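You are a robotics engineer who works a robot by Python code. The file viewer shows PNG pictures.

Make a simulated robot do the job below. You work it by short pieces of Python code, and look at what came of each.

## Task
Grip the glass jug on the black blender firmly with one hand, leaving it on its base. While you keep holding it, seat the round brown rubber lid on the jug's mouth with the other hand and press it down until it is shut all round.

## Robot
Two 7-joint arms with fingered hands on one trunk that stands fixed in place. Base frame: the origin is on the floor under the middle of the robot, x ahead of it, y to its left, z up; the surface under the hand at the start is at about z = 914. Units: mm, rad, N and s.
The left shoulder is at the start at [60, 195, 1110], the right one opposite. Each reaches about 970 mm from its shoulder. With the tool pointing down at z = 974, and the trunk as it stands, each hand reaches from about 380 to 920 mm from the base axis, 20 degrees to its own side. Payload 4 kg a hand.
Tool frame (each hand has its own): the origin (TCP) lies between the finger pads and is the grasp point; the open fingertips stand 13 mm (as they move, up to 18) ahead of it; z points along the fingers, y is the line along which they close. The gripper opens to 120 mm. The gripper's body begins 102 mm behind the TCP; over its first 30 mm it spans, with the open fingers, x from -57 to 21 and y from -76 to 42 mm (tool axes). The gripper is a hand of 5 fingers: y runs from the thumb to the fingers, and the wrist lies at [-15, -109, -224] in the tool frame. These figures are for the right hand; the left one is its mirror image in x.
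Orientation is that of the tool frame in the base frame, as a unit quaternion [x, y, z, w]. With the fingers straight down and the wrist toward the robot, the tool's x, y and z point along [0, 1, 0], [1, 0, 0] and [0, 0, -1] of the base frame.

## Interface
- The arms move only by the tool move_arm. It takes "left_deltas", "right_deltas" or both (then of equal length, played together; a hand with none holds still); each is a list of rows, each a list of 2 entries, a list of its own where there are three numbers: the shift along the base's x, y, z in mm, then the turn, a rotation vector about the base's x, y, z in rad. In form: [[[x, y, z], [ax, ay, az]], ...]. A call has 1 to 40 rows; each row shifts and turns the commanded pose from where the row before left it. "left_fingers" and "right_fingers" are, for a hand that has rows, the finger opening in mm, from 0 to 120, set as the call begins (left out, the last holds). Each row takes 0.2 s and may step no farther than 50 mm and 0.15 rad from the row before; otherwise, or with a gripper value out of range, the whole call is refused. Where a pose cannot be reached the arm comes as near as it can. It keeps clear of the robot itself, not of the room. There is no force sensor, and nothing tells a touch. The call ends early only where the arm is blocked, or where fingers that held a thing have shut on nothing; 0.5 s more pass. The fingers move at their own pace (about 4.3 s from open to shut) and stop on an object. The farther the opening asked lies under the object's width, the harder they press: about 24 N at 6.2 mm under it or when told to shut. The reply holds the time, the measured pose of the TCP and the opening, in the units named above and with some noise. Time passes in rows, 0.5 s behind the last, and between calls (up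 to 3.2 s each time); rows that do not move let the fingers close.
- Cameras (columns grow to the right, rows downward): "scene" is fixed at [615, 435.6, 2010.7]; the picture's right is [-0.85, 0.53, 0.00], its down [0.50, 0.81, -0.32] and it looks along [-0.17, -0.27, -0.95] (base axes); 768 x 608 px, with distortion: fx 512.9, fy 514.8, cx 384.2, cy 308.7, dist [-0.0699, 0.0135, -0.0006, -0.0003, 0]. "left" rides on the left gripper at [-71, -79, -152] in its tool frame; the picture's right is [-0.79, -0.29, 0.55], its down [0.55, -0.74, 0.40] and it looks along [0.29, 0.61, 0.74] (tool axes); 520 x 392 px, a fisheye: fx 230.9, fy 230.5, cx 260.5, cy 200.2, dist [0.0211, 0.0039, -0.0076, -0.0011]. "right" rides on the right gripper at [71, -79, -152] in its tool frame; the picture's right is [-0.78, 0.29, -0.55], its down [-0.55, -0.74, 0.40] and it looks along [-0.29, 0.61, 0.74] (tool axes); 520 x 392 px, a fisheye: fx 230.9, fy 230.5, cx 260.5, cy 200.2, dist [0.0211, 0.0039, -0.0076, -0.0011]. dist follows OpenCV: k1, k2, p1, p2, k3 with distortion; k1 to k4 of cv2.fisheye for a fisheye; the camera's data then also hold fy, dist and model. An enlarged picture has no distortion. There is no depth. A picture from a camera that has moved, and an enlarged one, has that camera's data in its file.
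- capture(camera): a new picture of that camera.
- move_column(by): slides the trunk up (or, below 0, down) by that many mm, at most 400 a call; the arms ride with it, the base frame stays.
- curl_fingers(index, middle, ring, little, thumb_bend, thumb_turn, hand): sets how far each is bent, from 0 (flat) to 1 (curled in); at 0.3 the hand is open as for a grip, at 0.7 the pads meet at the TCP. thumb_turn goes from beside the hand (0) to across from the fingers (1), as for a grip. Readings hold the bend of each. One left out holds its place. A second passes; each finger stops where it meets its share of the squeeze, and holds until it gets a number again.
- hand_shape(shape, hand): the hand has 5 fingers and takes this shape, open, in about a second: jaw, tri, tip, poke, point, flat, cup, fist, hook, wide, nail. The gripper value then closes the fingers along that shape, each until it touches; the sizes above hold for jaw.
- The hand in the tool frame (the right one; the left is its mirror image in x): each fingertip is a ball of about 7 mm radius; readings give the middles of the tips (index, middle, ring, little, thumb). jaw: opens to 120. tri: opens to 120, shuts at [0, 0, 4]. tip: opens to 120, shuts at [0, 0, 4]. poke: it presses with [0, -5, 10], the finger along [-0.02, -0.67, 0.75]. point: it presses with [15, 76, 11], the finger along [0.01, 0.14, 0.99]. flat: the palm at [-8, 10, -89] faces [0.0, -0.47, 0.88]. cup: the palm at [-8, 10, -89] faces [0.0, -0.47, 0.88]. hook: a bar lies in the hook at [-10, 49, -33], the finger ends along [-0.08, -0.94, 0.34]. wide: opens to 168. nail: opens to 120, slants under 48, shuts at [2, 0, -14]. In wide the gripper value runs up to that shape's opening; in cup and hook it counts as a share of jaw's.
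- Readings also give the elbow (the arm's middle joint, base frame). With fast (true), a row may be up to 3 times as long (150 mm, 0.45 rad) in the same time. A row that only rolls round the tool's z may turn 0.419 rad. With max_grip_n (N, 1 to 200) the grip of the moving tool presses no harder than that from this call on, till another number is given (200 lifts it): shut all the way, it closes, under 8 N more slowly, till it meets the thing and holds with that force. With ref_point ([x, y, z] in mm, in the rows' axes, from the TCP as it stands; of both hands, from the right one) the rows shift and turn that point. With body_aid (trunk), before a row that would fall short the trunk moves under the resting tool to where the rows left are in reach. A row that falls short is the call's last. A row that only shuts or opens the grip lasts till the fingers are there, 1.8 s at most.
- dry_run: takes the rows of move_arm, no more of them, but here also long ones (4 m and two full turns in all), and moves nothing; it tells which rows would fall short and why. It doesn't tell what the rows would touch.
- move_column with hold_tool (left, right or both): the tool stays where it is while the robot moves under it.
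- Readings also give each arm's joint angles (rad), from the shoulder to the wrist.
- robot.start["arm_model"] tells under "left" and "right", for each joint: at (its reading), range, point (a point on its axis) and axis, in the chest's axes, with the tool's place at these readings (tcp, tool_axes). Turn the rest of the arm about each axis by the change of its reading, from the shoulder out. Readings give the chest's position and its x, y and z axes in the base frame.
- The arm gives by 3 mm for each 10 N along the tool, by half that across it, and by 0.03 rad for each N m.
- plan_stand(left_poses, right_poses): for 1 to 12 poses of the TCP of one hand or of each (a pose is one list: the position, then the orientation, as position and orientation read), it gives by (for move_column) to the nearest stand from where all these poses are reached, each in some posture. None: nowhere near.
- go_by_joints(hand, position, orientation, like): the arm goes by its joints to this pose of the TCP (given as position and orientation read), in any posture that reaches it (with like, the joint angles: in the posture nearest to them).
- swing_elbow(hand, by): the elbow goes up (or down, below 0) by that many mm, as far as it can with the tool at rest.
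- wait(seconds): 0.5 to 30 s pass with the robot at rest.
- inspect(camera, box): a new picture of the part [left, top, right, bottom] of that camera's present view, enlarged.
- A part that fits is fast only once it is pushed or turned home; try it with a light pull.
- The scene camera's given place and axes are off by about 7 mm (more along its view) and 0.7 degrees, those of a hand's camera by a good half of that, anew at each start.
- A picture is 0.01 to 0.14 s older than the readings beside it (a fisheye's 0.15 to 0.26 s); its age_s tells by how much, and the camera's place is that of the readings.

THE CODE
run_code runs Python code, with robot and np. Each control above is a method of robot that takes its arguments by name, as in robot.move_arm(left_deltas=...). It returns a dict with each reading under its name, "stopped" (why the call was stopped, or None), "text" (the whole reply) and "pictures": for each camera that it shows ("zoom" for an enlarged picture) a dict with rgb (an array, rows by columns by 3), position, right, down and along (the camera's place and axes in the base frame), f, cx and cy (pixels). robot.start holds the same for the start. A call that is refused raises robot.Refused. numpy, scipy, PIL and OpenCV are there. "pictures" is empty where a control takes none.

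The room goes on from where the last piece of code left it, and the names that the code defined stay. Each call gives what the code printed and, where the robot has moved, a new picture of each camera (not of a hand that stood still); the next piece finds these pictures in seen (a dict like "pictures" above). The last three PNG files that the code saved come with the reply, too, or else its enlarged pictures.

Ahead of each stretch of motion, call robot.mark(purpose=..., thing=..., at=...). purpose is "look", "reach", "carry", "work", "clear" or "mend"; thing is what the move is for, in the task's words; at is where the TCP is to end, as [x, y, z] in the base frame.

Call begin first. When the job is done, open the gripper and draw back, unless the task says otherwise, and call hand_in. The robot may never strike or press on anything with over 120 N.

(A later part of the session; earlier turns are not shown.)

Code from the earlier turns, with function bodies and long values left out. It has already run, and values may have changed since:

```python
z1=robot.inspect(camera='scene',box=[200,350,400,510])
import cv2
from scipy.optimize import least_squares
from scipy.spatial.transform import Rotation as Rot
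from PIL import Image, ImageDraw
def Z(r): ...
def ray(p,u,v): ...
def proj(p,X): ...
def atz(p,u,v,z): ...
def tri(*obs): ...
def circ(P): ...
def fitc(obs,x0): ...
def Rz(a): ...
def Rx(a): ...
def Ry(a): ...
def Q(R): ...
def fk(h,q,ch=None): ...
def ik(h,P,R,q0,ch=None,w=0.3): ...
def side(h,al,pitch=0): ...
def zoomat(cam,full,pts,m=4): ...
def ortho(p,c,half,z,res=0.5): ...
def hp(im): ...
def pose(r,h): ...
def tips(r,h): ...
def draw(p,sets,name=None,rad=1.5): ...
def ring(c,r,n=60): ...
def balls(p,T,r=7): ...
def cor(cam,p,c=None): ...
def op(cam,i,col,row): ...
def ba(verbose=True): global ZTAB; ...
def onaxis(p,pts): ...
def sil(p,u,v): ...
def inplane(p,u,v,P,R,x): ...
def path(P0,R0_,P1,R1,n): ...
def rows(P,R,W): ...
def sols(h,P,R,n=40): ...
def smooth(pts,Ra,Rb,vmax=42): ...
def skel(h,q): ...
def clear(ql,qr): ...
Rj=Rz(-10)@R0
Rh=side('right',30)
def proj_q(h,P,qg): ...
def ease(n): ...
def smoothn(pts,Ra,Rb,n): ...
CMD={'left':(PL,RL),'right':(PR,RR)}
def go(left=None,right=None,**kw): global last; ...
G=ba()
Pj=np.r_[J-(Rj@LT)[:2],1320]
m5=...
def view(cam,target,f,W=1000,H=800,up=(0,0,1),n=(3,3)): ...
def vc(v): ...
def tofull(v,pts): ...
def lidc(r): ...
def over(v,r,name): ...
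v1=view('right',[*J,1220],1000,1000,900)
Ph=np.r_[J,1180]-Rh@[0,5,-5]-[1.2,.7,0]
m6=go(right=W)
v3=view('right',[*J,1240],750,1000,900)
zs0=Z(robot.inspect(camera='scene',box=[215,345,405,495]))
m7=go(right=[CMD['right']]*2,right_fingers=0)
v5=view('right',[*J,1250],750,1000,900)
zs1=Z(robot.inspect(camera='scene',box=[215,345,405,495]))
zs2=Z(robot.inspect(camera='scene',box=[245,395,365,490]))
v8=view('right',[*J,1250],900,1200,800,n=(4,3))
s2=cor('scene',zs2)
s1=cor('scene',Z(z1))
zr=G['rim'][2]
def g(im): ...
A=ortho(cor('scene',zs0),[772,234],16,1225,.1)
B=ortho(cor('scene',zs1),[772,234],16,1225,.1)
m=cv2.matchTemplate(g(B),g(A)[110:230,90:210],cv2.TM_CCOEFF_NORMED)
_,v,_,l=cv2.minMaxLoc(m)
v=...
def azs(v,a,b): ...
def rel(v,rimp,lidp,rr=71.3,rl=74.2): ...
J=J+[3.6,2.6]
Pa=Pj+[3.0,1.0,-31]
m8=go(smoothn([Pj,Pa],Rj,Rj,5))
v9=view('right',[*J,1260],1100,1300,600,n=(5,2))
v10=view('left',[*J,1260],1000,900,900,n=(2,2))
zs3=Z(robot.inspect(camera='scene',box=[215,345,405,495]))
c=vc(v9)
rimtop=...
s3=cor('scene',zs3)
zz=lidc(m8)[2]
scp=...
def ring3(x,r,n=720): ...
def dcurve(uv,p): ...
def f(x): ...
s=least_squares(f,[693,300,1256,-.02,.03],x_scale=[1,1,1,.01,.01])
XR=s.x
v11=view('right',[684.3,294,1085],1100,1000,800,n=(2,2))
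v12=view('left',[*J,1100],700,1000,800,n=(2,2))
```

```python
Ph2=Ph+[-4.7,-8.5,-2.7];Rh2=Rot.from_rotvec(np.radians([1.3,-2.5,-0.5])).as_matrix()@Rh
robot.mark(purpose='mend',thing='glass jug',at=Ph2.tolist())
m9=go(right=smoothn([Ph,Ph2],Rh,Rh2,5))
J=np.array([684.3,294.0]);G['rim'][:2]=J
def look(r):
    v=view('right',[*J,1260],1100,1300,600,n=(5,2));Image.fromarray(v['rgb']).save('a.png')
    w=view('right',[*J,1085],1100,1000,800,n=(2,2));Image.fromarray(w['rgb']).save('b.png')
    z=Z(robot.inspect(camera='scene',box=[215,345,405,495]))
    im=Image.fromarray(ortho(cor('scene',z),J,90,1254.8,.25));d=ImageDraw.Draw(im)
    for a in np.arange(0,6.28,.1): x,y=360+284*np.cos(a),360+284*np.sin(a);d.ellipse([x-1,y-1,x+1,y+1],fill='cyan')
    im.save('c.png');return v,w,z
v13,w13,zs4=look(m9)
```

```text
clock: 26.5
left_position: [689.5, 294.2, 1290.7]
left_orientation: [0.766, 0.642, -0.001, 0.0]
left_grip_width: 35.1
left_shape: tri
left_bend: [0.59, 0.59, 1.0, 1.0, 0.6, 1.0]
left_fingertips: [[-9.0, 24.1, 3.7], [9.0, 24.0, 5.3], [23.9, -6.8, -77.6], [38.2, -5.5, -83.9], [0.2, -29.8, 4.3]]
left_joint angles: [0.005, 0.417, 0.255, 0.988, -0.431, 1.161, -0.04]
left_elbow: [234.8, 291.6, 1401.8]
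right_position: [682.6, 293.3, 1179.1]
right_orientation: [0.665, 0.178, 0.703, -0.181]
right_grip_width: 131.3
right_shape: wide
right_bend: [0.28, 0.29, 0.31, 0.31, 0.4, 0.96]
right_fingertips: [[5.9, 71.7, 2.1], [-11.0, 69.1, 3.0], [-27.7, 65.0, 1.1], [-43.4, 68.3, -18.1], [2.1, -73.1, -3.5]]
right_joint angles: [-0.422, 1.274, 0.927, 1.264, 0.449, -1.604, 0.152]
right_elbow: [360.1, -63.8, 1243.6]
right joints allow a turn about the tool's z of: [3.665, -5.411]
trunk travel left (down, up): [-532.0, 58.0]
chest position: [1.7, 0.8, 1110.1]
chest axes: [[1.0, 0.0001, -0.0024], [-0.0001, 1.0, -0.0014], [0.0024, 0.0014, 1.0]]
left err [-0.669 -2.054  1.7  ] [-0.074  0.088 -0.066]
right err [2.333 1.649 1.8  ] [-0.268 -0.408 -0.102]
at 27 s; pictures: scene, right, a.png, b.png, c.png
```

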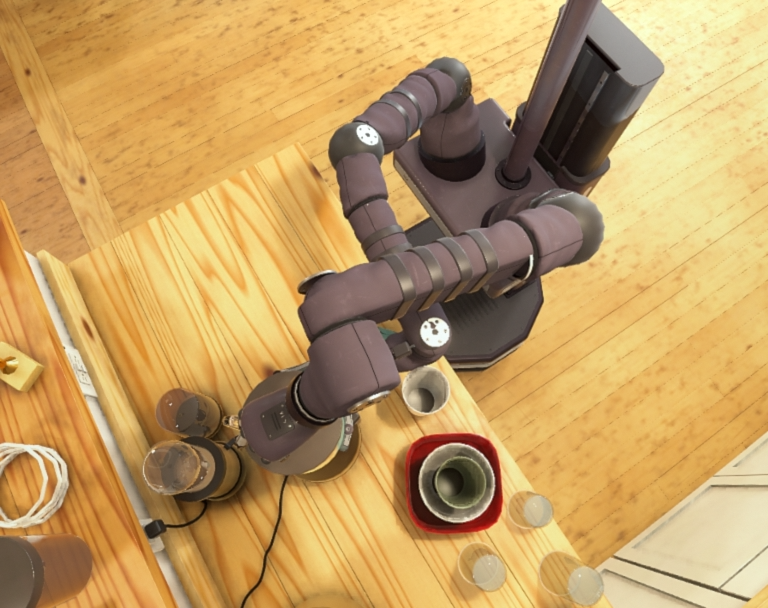

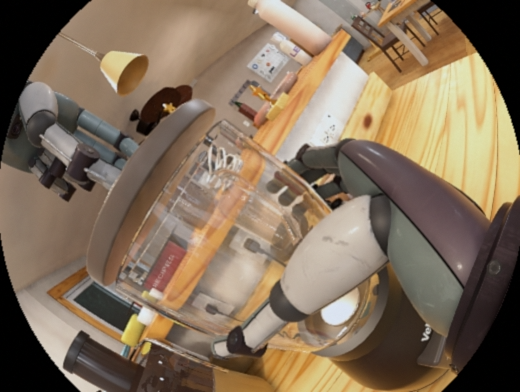

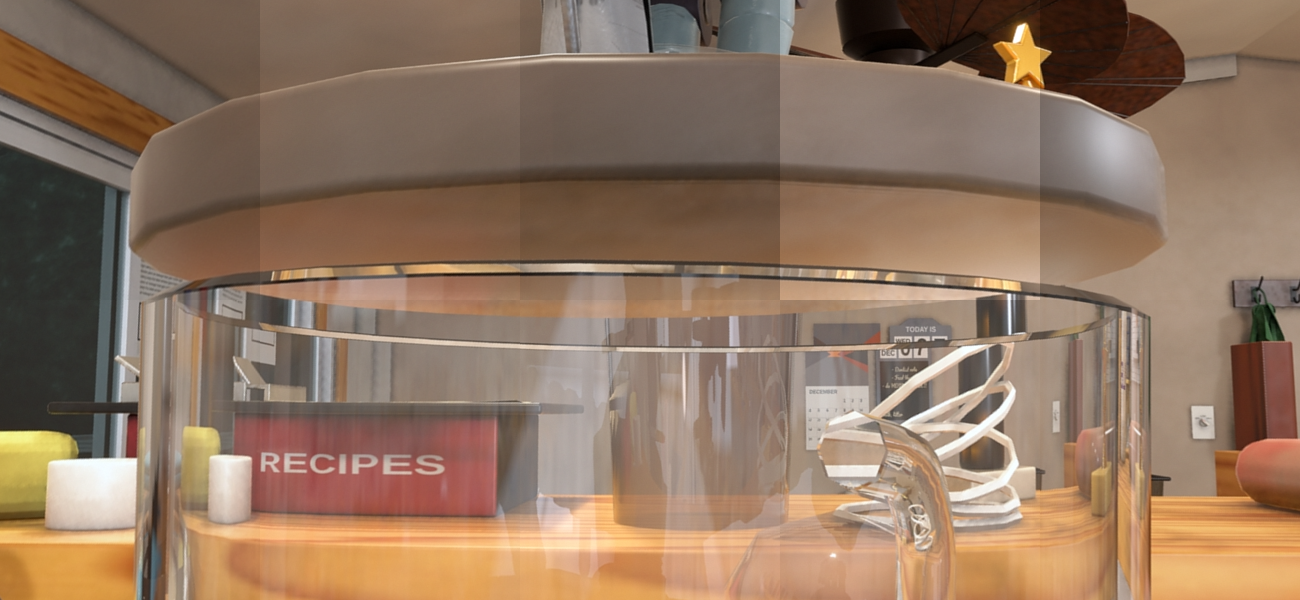

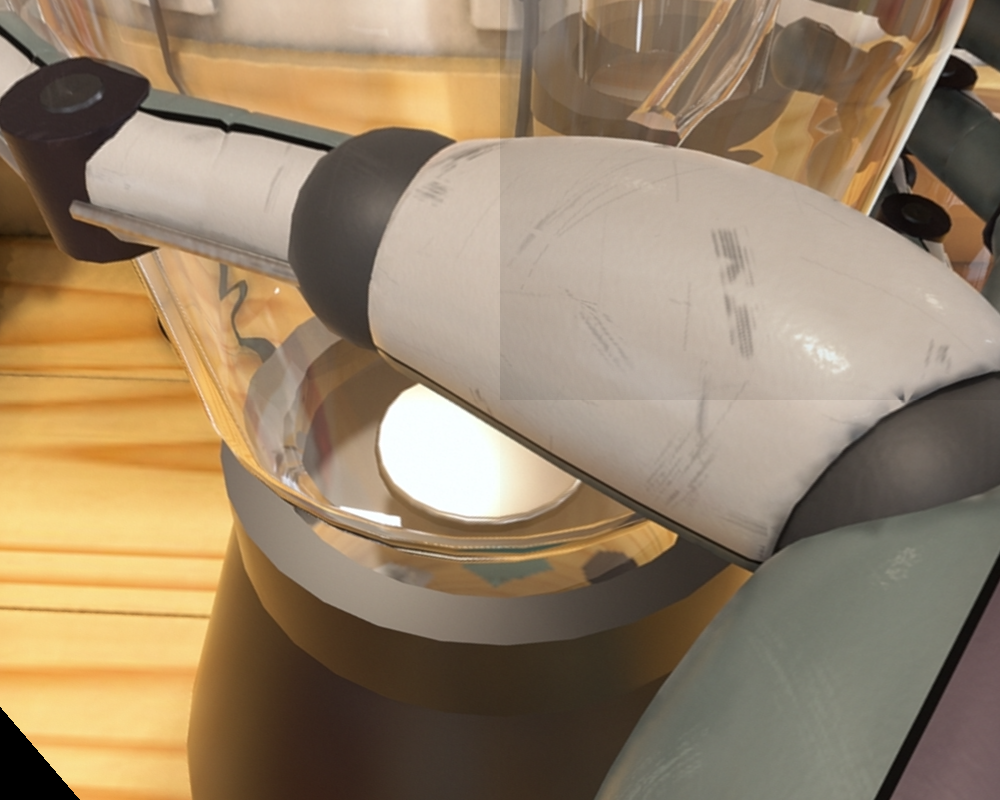

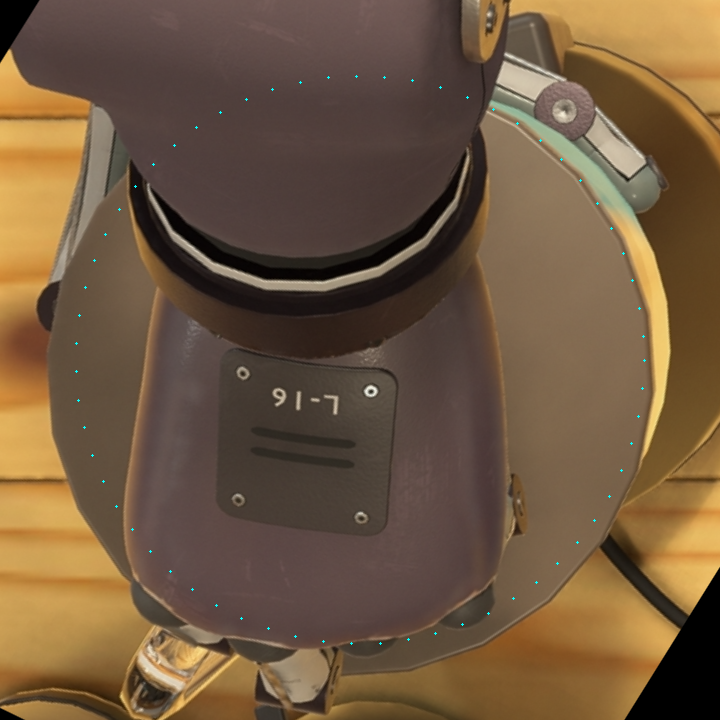

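```python
rel(v13,[(139,305),(1150,316)],[(130,220),(1167,215)])
c=vc(v13)
def fitring(c,pts,r,ext,rext,x0):
    def f(x):
        uv=proj(c,ring3(x,r));u3=proj(c,ring3(x,rext))
        return [dcurve(uv,np.array(p)) for p in pts]+[(u3[:,0].min()-ext[0]),(u3[:,0].max()-ext[1])]
    s=least_squares(f,x0,x_scale=[1,1,1,.01,.01]);print(s.x[:3],np.degrees(s.x[3:]),s.fun.round(1));return s.x
xr=fitring(c,[(190,283),(280,270),(400,263),(520,260),(700,260),(860,266),(1000,277),(1090,290),(260,323),(400,338),(520,344),(700,347),(860,344),(1000,337)],70,(139,1150),71.0,[684,294,1255,0,0])
xl=fitring(c,[(150,238),(200,217),(350,194),(555,180),(780,180),(975,191),(1110,213),(400,306),(520,315),(620,319)],73,(130,1167),74,[687,294,1262,0,0])
print(lidc(m9))
for zz in (zs0,Z(z1)):
    A=ortho(cor('scene',zz),[772,234],16,1225,.1);B=ortho(cor('scene',zs4),[772,234],16,1225,.1)
    m=cv2.matchTemplate(g(B),g(A)[110:230,90:210],cv2.TM_CCOEFF_NORMED);_,v,_,l=cv2.minMaxLoc(m);print('handle',v,(l[1]-110)*.1,(l[0]-90)*.1)
s4=cor('scene',zs4)
pp=[proj(s4,[J[0]+(r-360)*.25,J[1]+(cc_-360)*.25,1254.8])[0] for cc_,r in[(48,360),(54,435),(83,513),(62,277),(95,208),(648,315),(650,390),(635,470),(600,540),(548,600),(482,644),(405,670),(578,172),(620,236)]]
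print('lid scene',circ([atz(s4,*p,1272.3) for p in pp]))
```

```text
rim [685.213 294.634] lid [687.25  294.188] rim-lid [-2.037  0.446]
[ 684.488  294.561 1256.196] [ 0.544 -0.38 ] [ 2.2  0.2  0.   0.1  1.   0.8  0.   0.9  2.9  0.3  0.8  0.6  0.2  0.1  0.7 -0.1]
[ 687.203  294.112 1263.512] [-0.548 -0.23 ] [1.  0.8 0.5 0.1 0.7 0.4 0.9 3.2 0.2 2.9 0.6 0.3]
[ 686.639  292.946 1272.279]
handle 0.9780378937721252 0.0 2.3000000000000003
handle 0.9685210585594177 0.5 0.5
lid scene [685.441 294.682  73.877   0.179]
at 27 s; pictures: none, as the robot has not moved
```

```python
Rj2=Rx(0.7)@Rj
Pb=Pa+[-2.2,0.2,-9.5]
robot.mark(purpose='carry',thing='round brown rubber lid',at=Pb.tolist())
m10=go([(Pa+[-1.5,.1,-2],Rx(.4)@Rj),(Pa+[-2.2,.2,-4.5],Rj2),(Pa+[-2.2,.2,-7.5],Rj2),(Pb,Rj2)])
v14,w14,zs5=look(m10)
```

```text
clock: 27.7
left_position: [686.5, 295.5, 1283.5]
left_orientation: [0.766, 0.642, 0.003, -0.003]
left_grip_width: 35.1
left_shape: tri
left_bend: [0.59, 0.59, 1.0, 1.0, 0.6, 1.0]
left_fingertips: [[-9.0, 24.1, 3.7], [9.0, 24.0, 5.3], [23.9, -6.8, -77.6], [38.2, -5.5, -83.9], [0.2, -29.8, 4.3]]
left_joint angles: [0.007, 0.403, 0.246, 1.033, -0.435, 1.131, -0.037]
left_elbow: [229.5, 293.7, 1406.2]
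right_position: [681.4, 292.9, 1179.8]
right_orientation: [0.665, 0.18, 0.702, -0.182]
right_grip_width: 131.6
right_shape: wide
right_bend: [0.28, 0.29, 0.31, 0.31, 0.41, 0.96]
right_fingertips: [[5.9, 71.7, 2.1], [-11.0, 69.1, 3.0], [-26.9, 65.8, 0.7], [-43.3, 67.7, -17.2], [0.8, -73.1, -2.9]]
right_joint angles: [-0.424, 1.274, 0.927, 1.264, 0.449, -1.604, 0.15]
right_elbow: [360.1, -63.8, 1243.6]
left joints allow a turn about the tool's z of: [0.698, -1.571]
trunk travel left (down, up): [-532.0, 58.0]
chest position: [1.5, 0.7, 1110.2]
chest axes: [[1.0, 0.0, -0.0022], [0.0, 1.0, -0.0014], [0.0022, 0.0014, 1.0]]
left err [-1.469 -0.954  4.   ] [-0.215 -0.042 -0.066]
right err [1.133 1.249 2.5  ] [-0.373 -0.354  0.152]
at 28 s; pictures: scene, left, a.png, b.png, c.png
```

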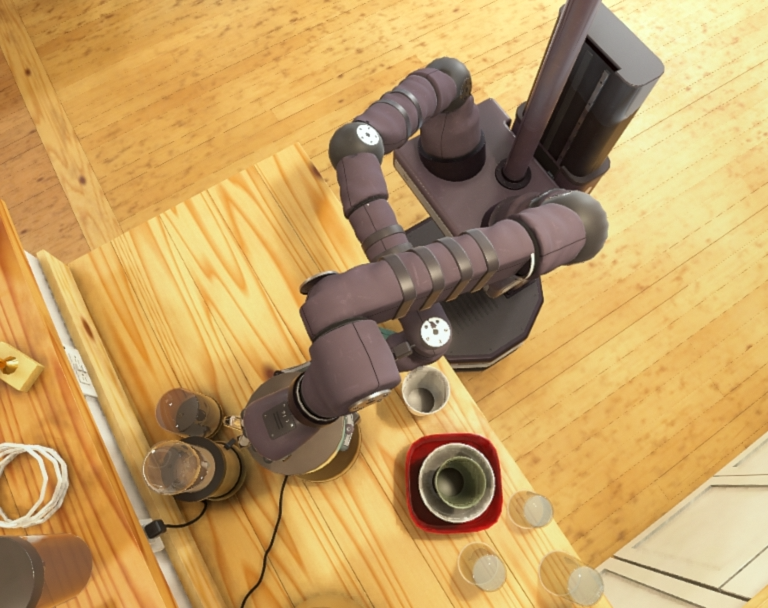

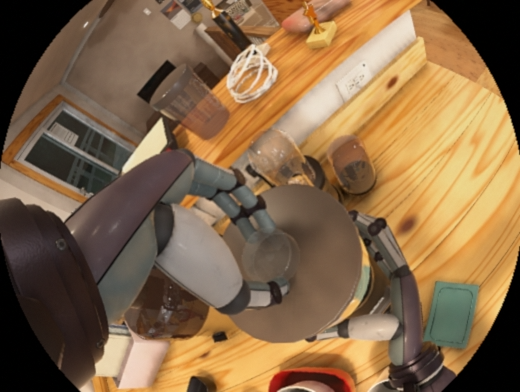

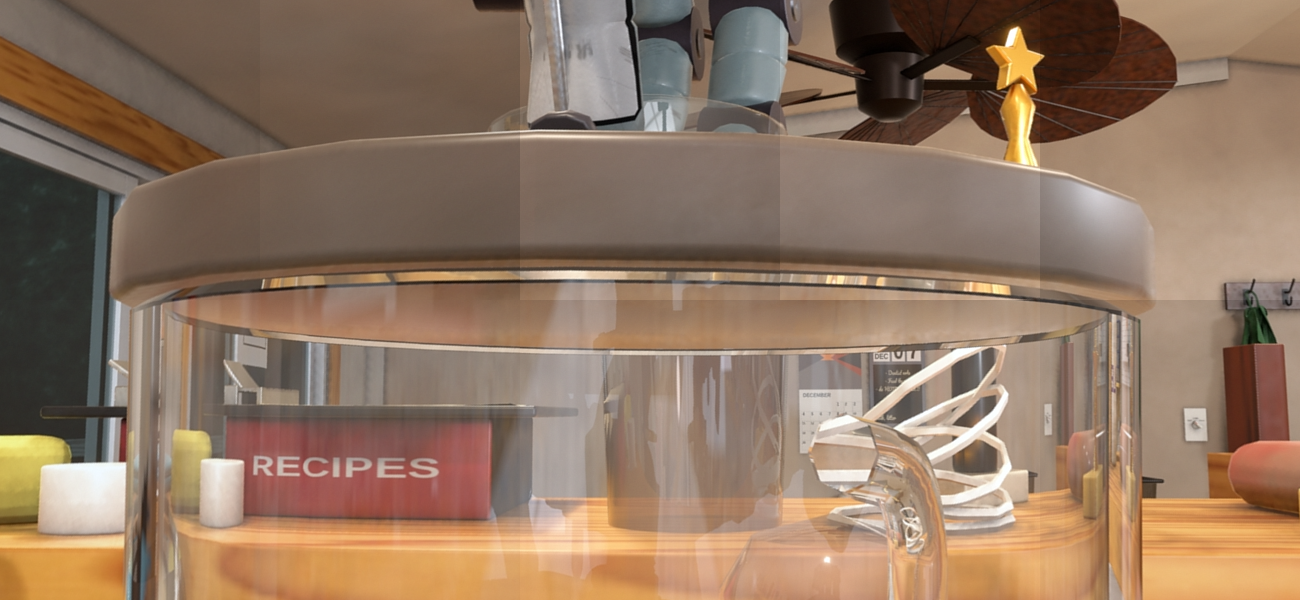

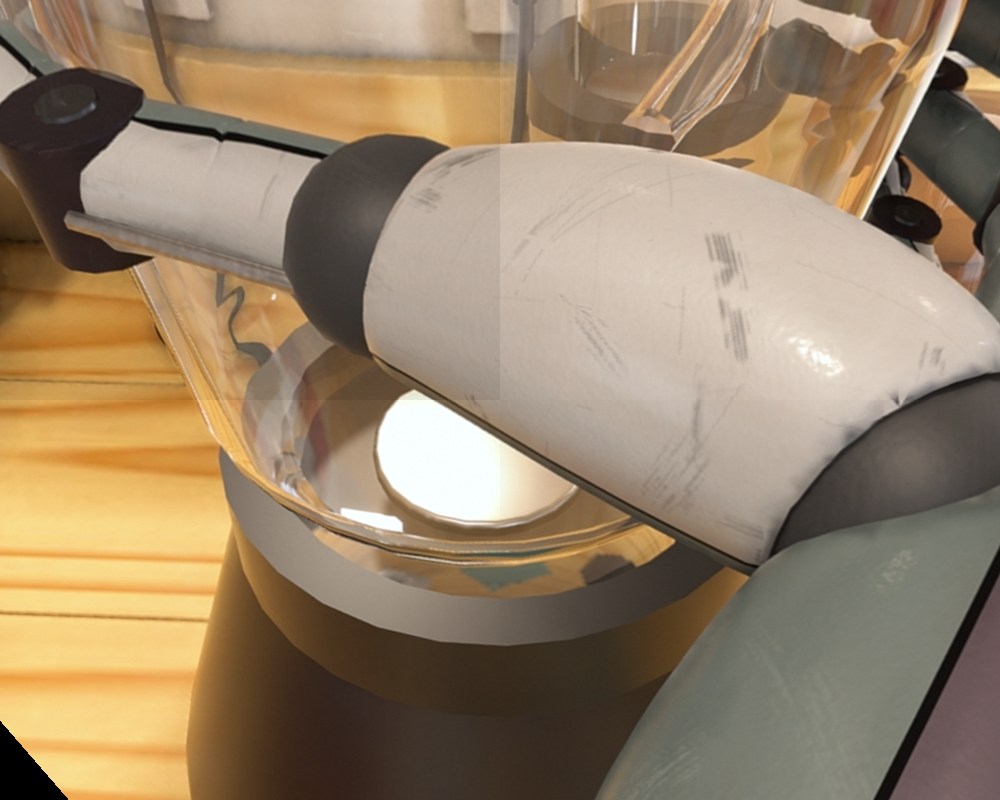

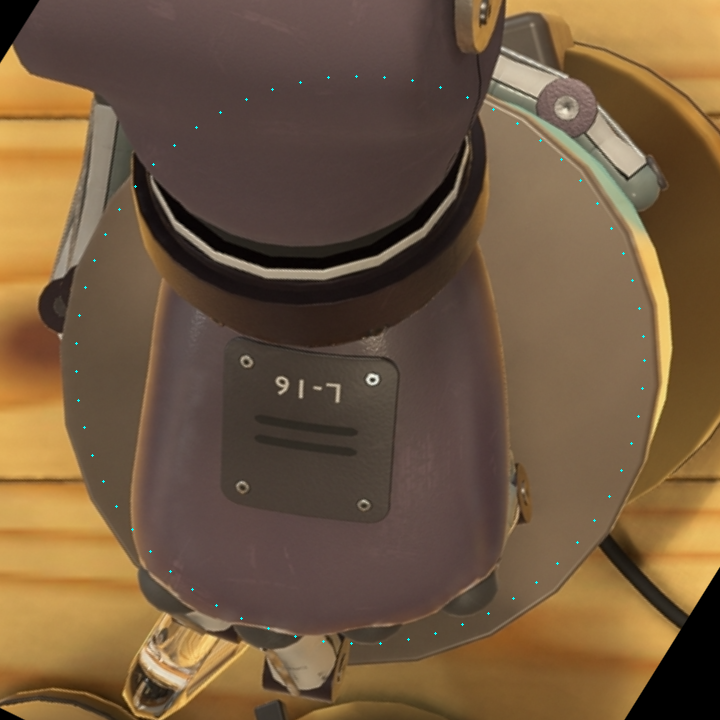

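```python
rel(v14,[(130,310),(1140,320)],[(110,280),(1154,285)])
Pc=Pb-[0,0,11]
robot.mark(purpose='work',thing='round brown rubber lid',at=Pc.tolist())
m11=go([(Pb-[0,0,d],Rj2) for d in(2,4.5,7,9.5,11,11)])
v15,w15,zs6=look(m11)
v15l=view('left',[*J,1260],1000,900,900,n=(2,2));over(v15l,m11,'b.png');
```

```text
rim [684.672 295.876] lid [686.392 296.323] rim-lid [-1.72  -0.447]
clock: 29.5
left_position: [686.4, 297.1, 1281.1]
left_orientation: [0.765, 0.644, 0.007, 0.0]
left_grip_width: 36.1
left_shape: tri
left_bend: [0.59, 0.59, 1.0, 1.0, 0.6, 1.0]
left_fingertips: [[-9.0, 24.1, 3.7], [8.9, 24.5, 4.4], [23.9, -6.8, -77.6], [38.2, -5.5, -83.9], [0.6, -29.9, 3.5]]
left_joint angles: [0.01, 0.396, 0.241, 1.052, -0.435, 1.108, -0.033]
left_elbow: [230.5, 294.0, 1406.8]
right_position: [681.0, 293.5, 1177.7]
right_orientation: [0.666, 0.179, 0.702, -0.181]
right_grip_width: 131.6
right_shape: wide
right_bend: [0.28, 0.29, 0.31, 0.31, 0.41, 0.96]
right_fingertips: [[7.6, 72.4, 2.4], [-11.0, 69.1, 3.0], [-27.3, 67.6, 1.1], [-43.0, 68.8, -18.5], [0.8, -73.1, -2.9]]
right_joint angles: [-0.424, 1.278, 0.927, 1.258, 0.449, -1.602, 0.15]
right_elbow: [362.5, -62.2, 1242.7]
left joints allow a turn about the tool's z of: [0.698, -1.571]
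trunk travel left (down, up): [-532.0, 58.0]
chest position: [0.6, 1.8, 1109.1]
chest axes: [[1.0, 0.0, -0.0015], [0.0, 1.0, -0.0013], [0.0015, 0.0013, 1.0]]
left err [-1.569  0.646 12.6  ] [-0.184 -0.616  0.18 ]
right err [0.733 1.849 0.4  ] [-0.39  -0.272 -0.024]
at 29 s; pictures: scene, a.png, c.png, b.png
```

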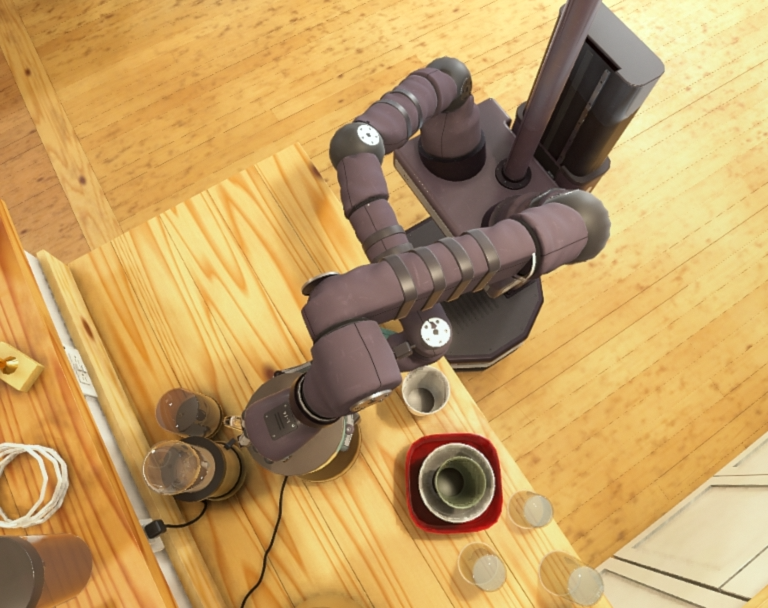

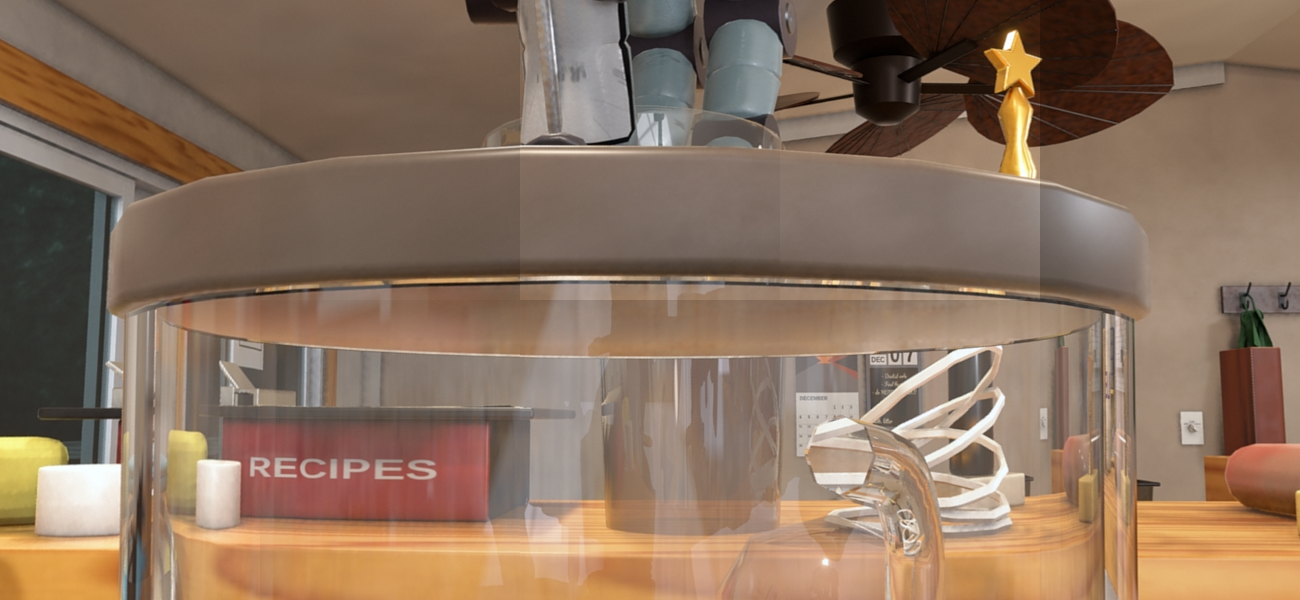

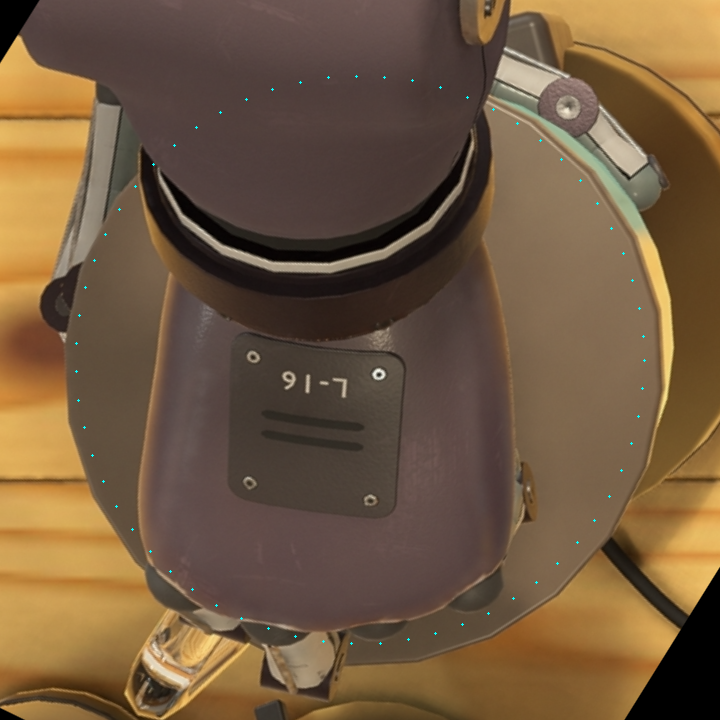

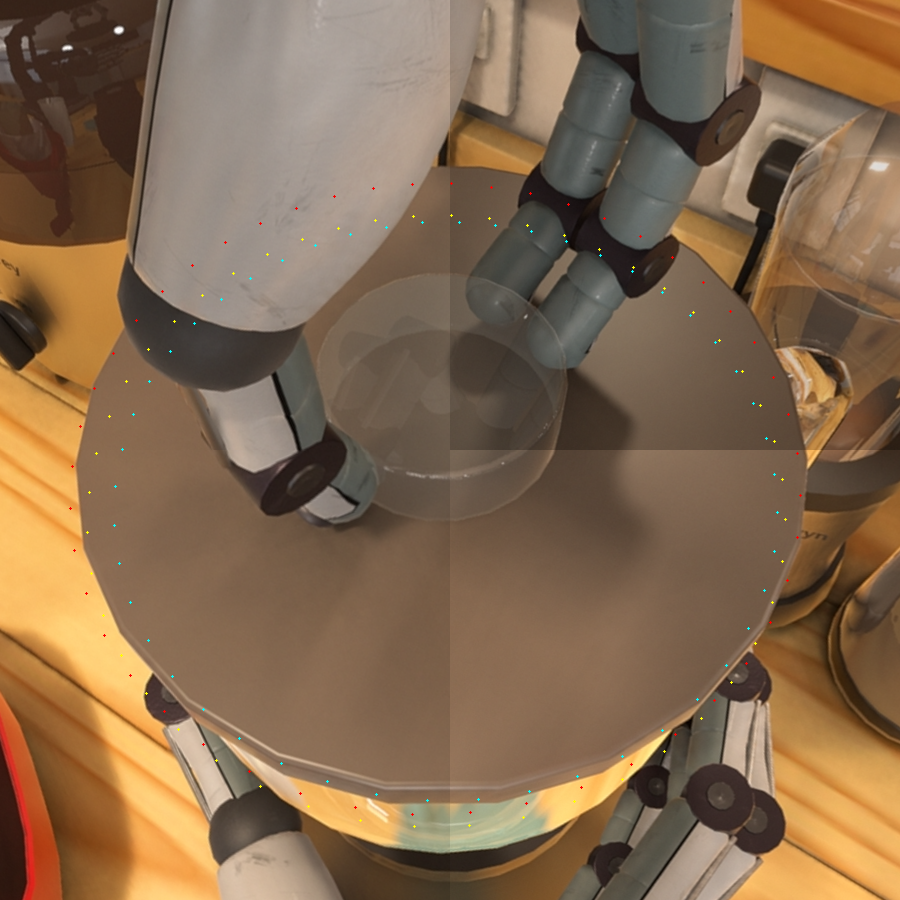

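```python
Pd=Pb+[0,-.7,-18]
robot.mark(purpose='work',thing='round brown rubber lid',at=Pd.tolist())
m12=go([(Pc+(Pd-Pc)*t,Rj2) for t in(.25,.55,.85,1,1)])
v16,w16,zs7=look(m12)
Image.fromarray(np.vstack([v['rgb'][100:400] for v in(v14,v15,v16)])).save('a.png')
```

```text
clock: 30.6
left_position: [687.9, 295.6, 1280.5]
left_orientation: [0.765, 0.644, 0.009, 0.0]
left_grip_width: 36.8
left_shape: tri
left_bend: [0.59, 0.59, 1.0, 1.0, 0.6, 1.0]
left_fingertips: [[-9.0, 24.1, 3.7], [8.9, 24.5, 4.4], [23.9, -6.8, -77.6], [38.2, -5.5, -83.9], [0.6, -29.9, 3.5]]
left_joint angles: [0.01, 0.393, 0.239, 1.063, -0.435, 1.096, -0.03]
left_elbow: [226.8, 292.7, 1408.3]
right_position: [680.7, 293.1, 1177.8]
right_orientation: [0.666, 0.178, 0.702, -0.18]
right_grip_width: 130.8
right_shape: wide
right_bend: [0.28, 0.29, 0.31, 0.3, 0.41, 0.96]
right_fingertips: [[7.6, 72.4, 2.4], [-11.0, 69.1, 3.0], [-27.3, 67.6, 1.1], [-43.0, 68.8, -18.5], [0.8, -73.1, -2.9]]
right_joint angles: [-0.426, 1.279, 0.927, 1.257, 0.449, -1.602, 0.15]
right_elbow: [362.5, -62.2, 1242.7]
left joints allow a turn about the tool's z of: [0.698, -1.745]
trunk travel left (down, up): [-532.0, 58.0]
chest position: [0.9, 1.0, 1109.6]
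chest axes: [[1.0, 0.0001, -0.0007], [-0.0001, 1.0, -0.0011], [0.0007, 0.0011, 1.0]]
left err [-0.069 -0.154 19.   ] [-0.037 -0.791  0.179]
right err [0.433 1.449 0.5  ] [-0.386 -0.272 -0.181]
at 31 s; pictures: scene, b.png, c.png, a.png
```

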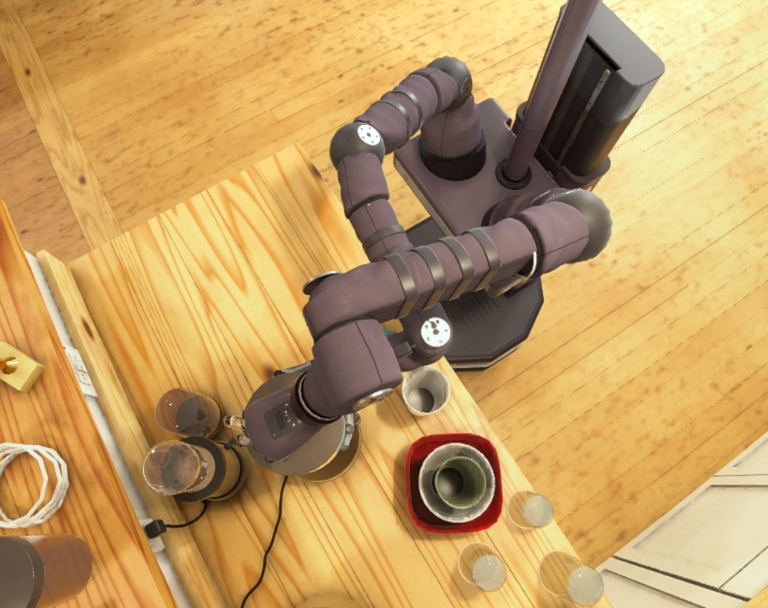

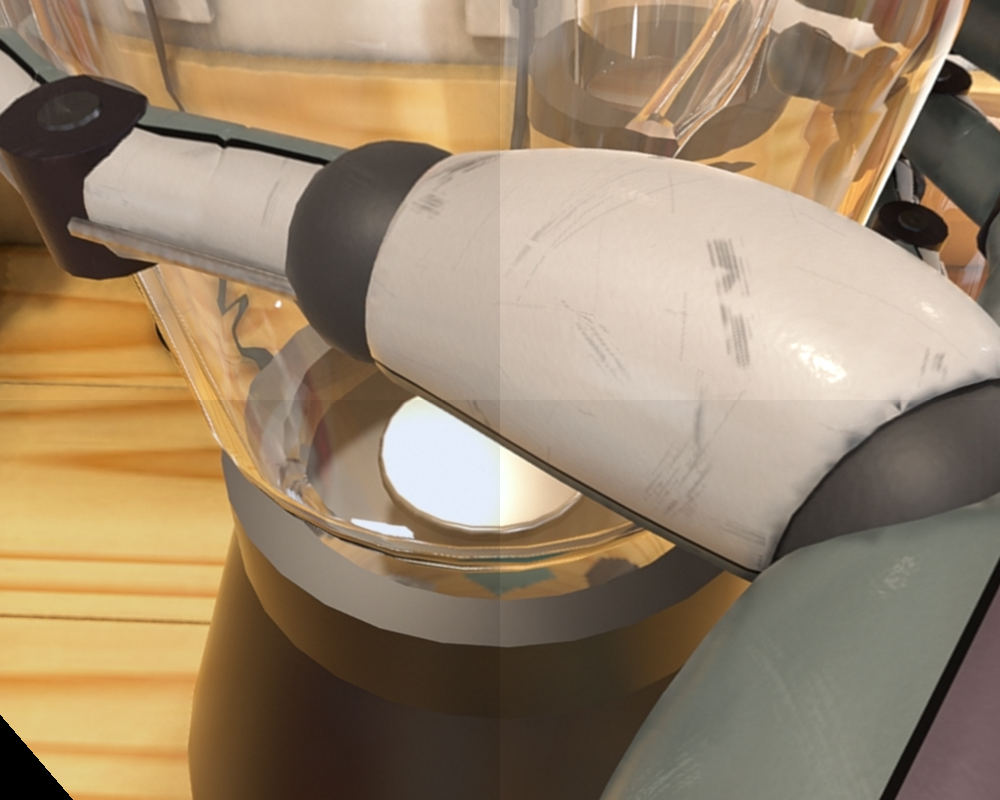

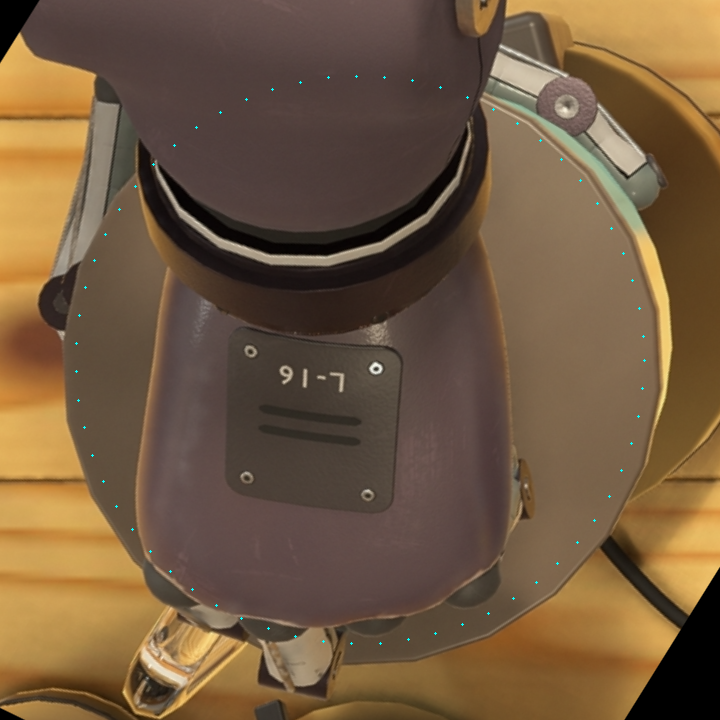

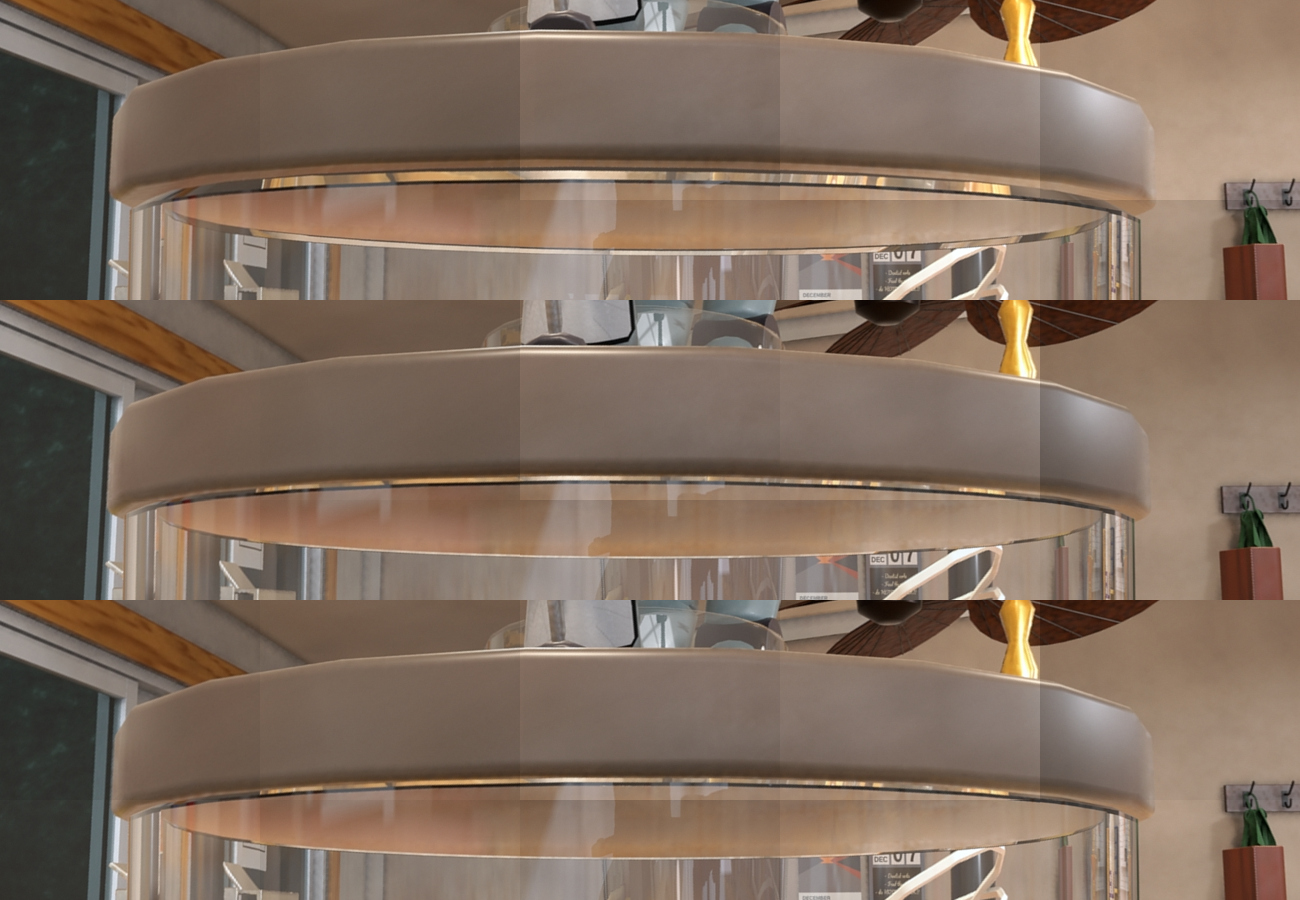

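```python
Pe=np.array([Pd[0],Pd[1],1284.8])
robot.mark(purpose='work',thing='round brown rubber lid',at=Pe.tolist())
m13=go([(Pd+(Pe-Pd)*t,Rj2) for t in(.2,.5,.75,.9,1)])
v17,w17,zs8=look(m13)
Image.fromarray(np.vstack([v['rgb'][100:400] for v in(v14,v16,v17)])).save('a.png')
```

```text
clock: 32.0
left_position: [686.5, 295.5, 1282.4]
left_orientation: [0.766, 0.642, 0.002, -0.005]
left_grip_width: 35.4
left_shape: tri
left_bend: [0.59, 0.59, 1.0, 1.0, 0.6, 1.0]
left_fingertips: [[-9.2, 23.7, 5.1], [7.4, 23.7, 4.4], [23.9, -6.8, -77.6], [38.2, -5.5, -83.9], [1.5, -30.6, 3.7]]
left_joint angles: [0.002, 0.407, 0.243, 1.028, -0.436, 1.136, -0.035]
left_elbow: [234.3, 291.5, 1403.9]
right_position: [680.9, 291.3, 1179.0]
right_orientation: [0.666, 0.176, 0.702, -0.182]
right_grip_width: 130.8
right_shape: wide
right_bend: [0.28, 0.29, 0.31, 0.31, 0.41, 0.96]
right_fingertips: [[7.6, 72.4, 2.4], [-11.0, 69.1, 3.0], [-27.3, 67.6, 1.1], [-43.4, 68.3, -17.6], [3.0, -73.5, -3.1]]
right_joint angles: [-0.424, 1.272, 0.93, 1.265, 0.452, -1.607, 0.152]
right_elbow: [359.9, -64.7, 1245.3]
left joints allow a turn about the tool's z of: [0.524, -1.571]
trunk travel left (down, up): [-532.0, 58.0]
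chest position: [2.5, 1.8, 1108.7]
chest axes: [[1.0, -0.0002, -0.0026], [0.0002, 1.0, -0.0014], [0.0026, 0.0014, 1.0]]
left err [-1.469 -0.254 -2.4  ] [-0.113  0.193 -0.065]
right err [ 0.633 -0.351  1.7  ] [-0.073 -0.189 -0.173]
at 32 s; pictures: scene, b.png, c.png, a.png
```

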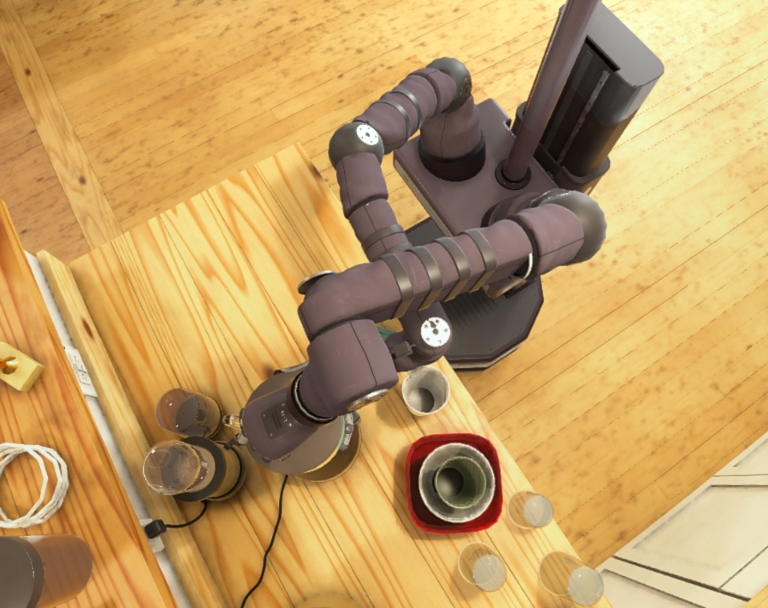

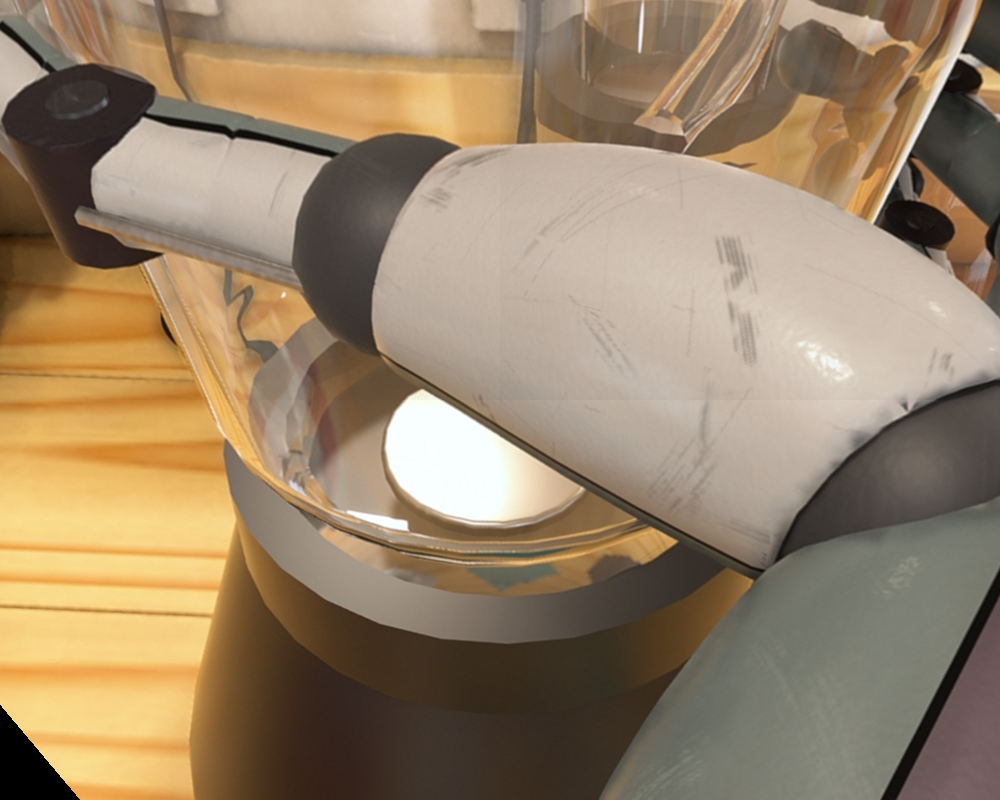

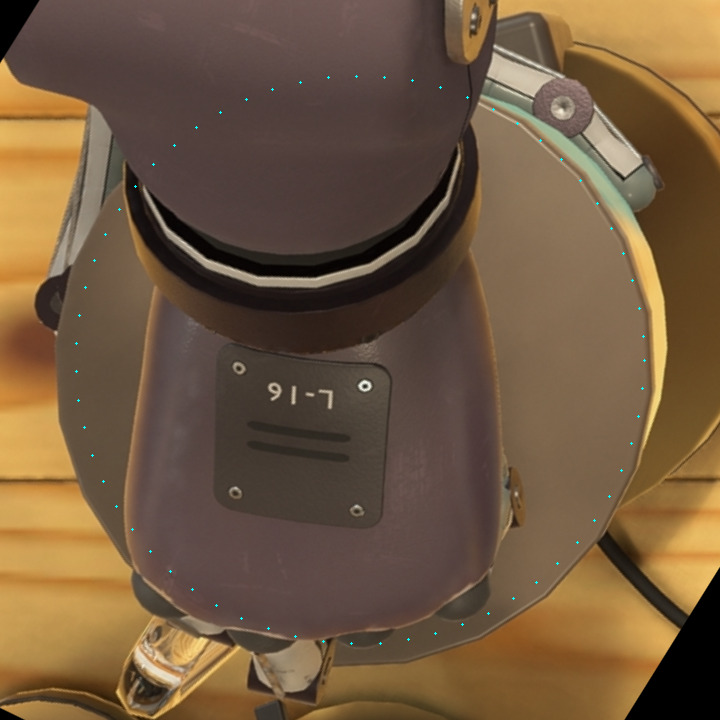

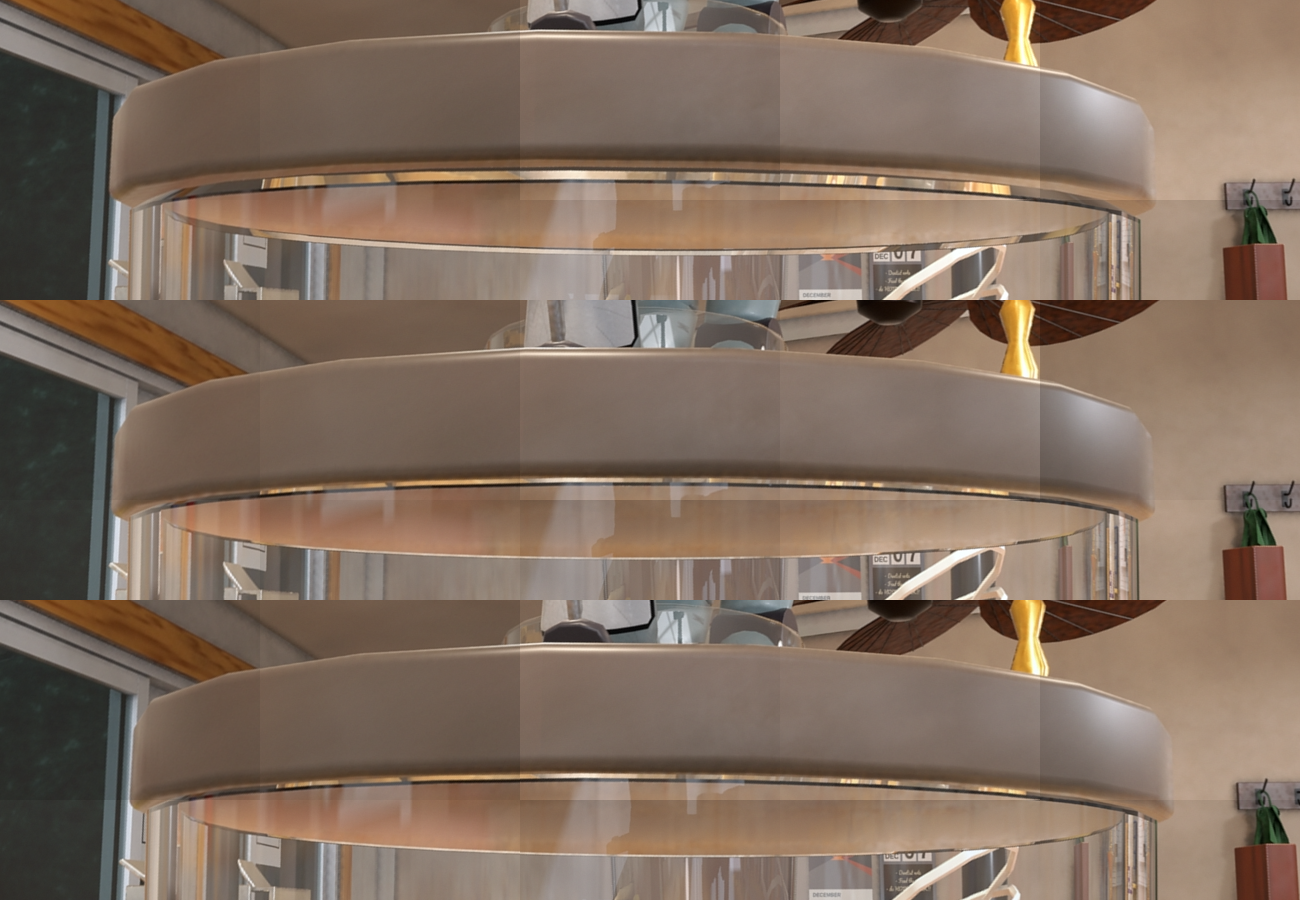

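```python
Pf=np.array([610,385,1400.])
W=smoothn([Pe,Pe+[-2,2,45],[660,330,1375],Pf],Rj2,Rj,8)
t=robot.dry_run(left_deltas=rows(*CMD['left'],W))['text'];print(t[:200]);print([p.round().tolist() for p,_ in W])
if t.startswith('every'):
    robot.mark(purpose='clear',thing='round brown rubber lid',at=Pf.tolist())
    m14=robot.move_arm(left_deltas=[[[0,0,0],[0,0,0]]],left_fingers=72);print(m14['left_grip_width'])
    if m14['left_grip_width']>55:
        m15=go(W)
        v18,w18,zs9=look(m15)
```

```text
every row is in reach
left fingertips at the last pose, as now bent (base frame): [[631.0, 371.0, 1396.0], [634.0, 388.0, 1396.0], [608.0, 409.0, 1479.0], [610.0, 422.0, 1485.0], [580.0, 390.0, 1397.0
[[688.0, 295.0, 1295.0], [688.0, 295.0, 1316.0], [681.0, 304.0, 1345.0], [668.0, 321.0, 1367.0], [650.0, 341.0, 1383.0], [631.0, 363.0, 1393.0], [617.0, 378.0, 1398.0], [610.0, 385.0, 1400.0]]
72.5
clock: 35.7
left_position: [608.7, 383.7, 1401.0]
left_orientation: [0.766, 0.643, -0.001, 0.0]
left_grip_width: 72.2
left_shape: tri
left_bend: [0.46, 0.46, 0.95, 0.96, 0.46, 0.99]
left_fingertips: [[-9.0, 43.2, 5.1], [9.1, 43.5, 5.0], [23.8, -9.8, -66.3], [36.8, -10.7, -72.8], [-0.3, -44.5, 4.5]]
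left_joint angles: [0.044, 0.468, 0.342, 0.447, -0.456, 1.62, -0.244]
left_elbow: [250.3, 291.8, 1393.8]
right_position: [681.3, 292.2, 1179.9]
right_orientation: [0.667, 0.178, 0.701, -0.181]
right_grip_width: 130.5
right_shape: wide
right_bend: [0.28, 0.29, 0.31, 0.31, 0.41, 0.96]
right_fingertips: [[7.6, 72.4, 2.4], [-11.0, 69.1, 3.0], [-27.3, 67.6, 1.1], [-43.4, 68.3, -17.6], [3.0, -73.5, -3.1]]
right_joint angles: [-0.424, 1.274, 0.929, 1.262, 0.452, -1.606, 0.152]
right_elbow: [359.9, -64.7, 1245.3]
left joints allow a turn about the tool's z of: [0.0, -1.396]
trunk travel left (down, up): [-532.0, 58.0]
chest position: [2.7, 2.6, 1109.9]
chest axes: [[1.0, 0.0, -0.002], [0.0, 1.0, -0.0016], [0.002, 0.0016, 1.0]]
left err [-1.3 -1.3  1. ] [-0.074  0.088  0.022]
right err [1.033 0.549 2.6  ] [-0.351 -0.095 -0.1  ]
at 36 s; pictures: scene, left, a.png, b.png, c.png
```

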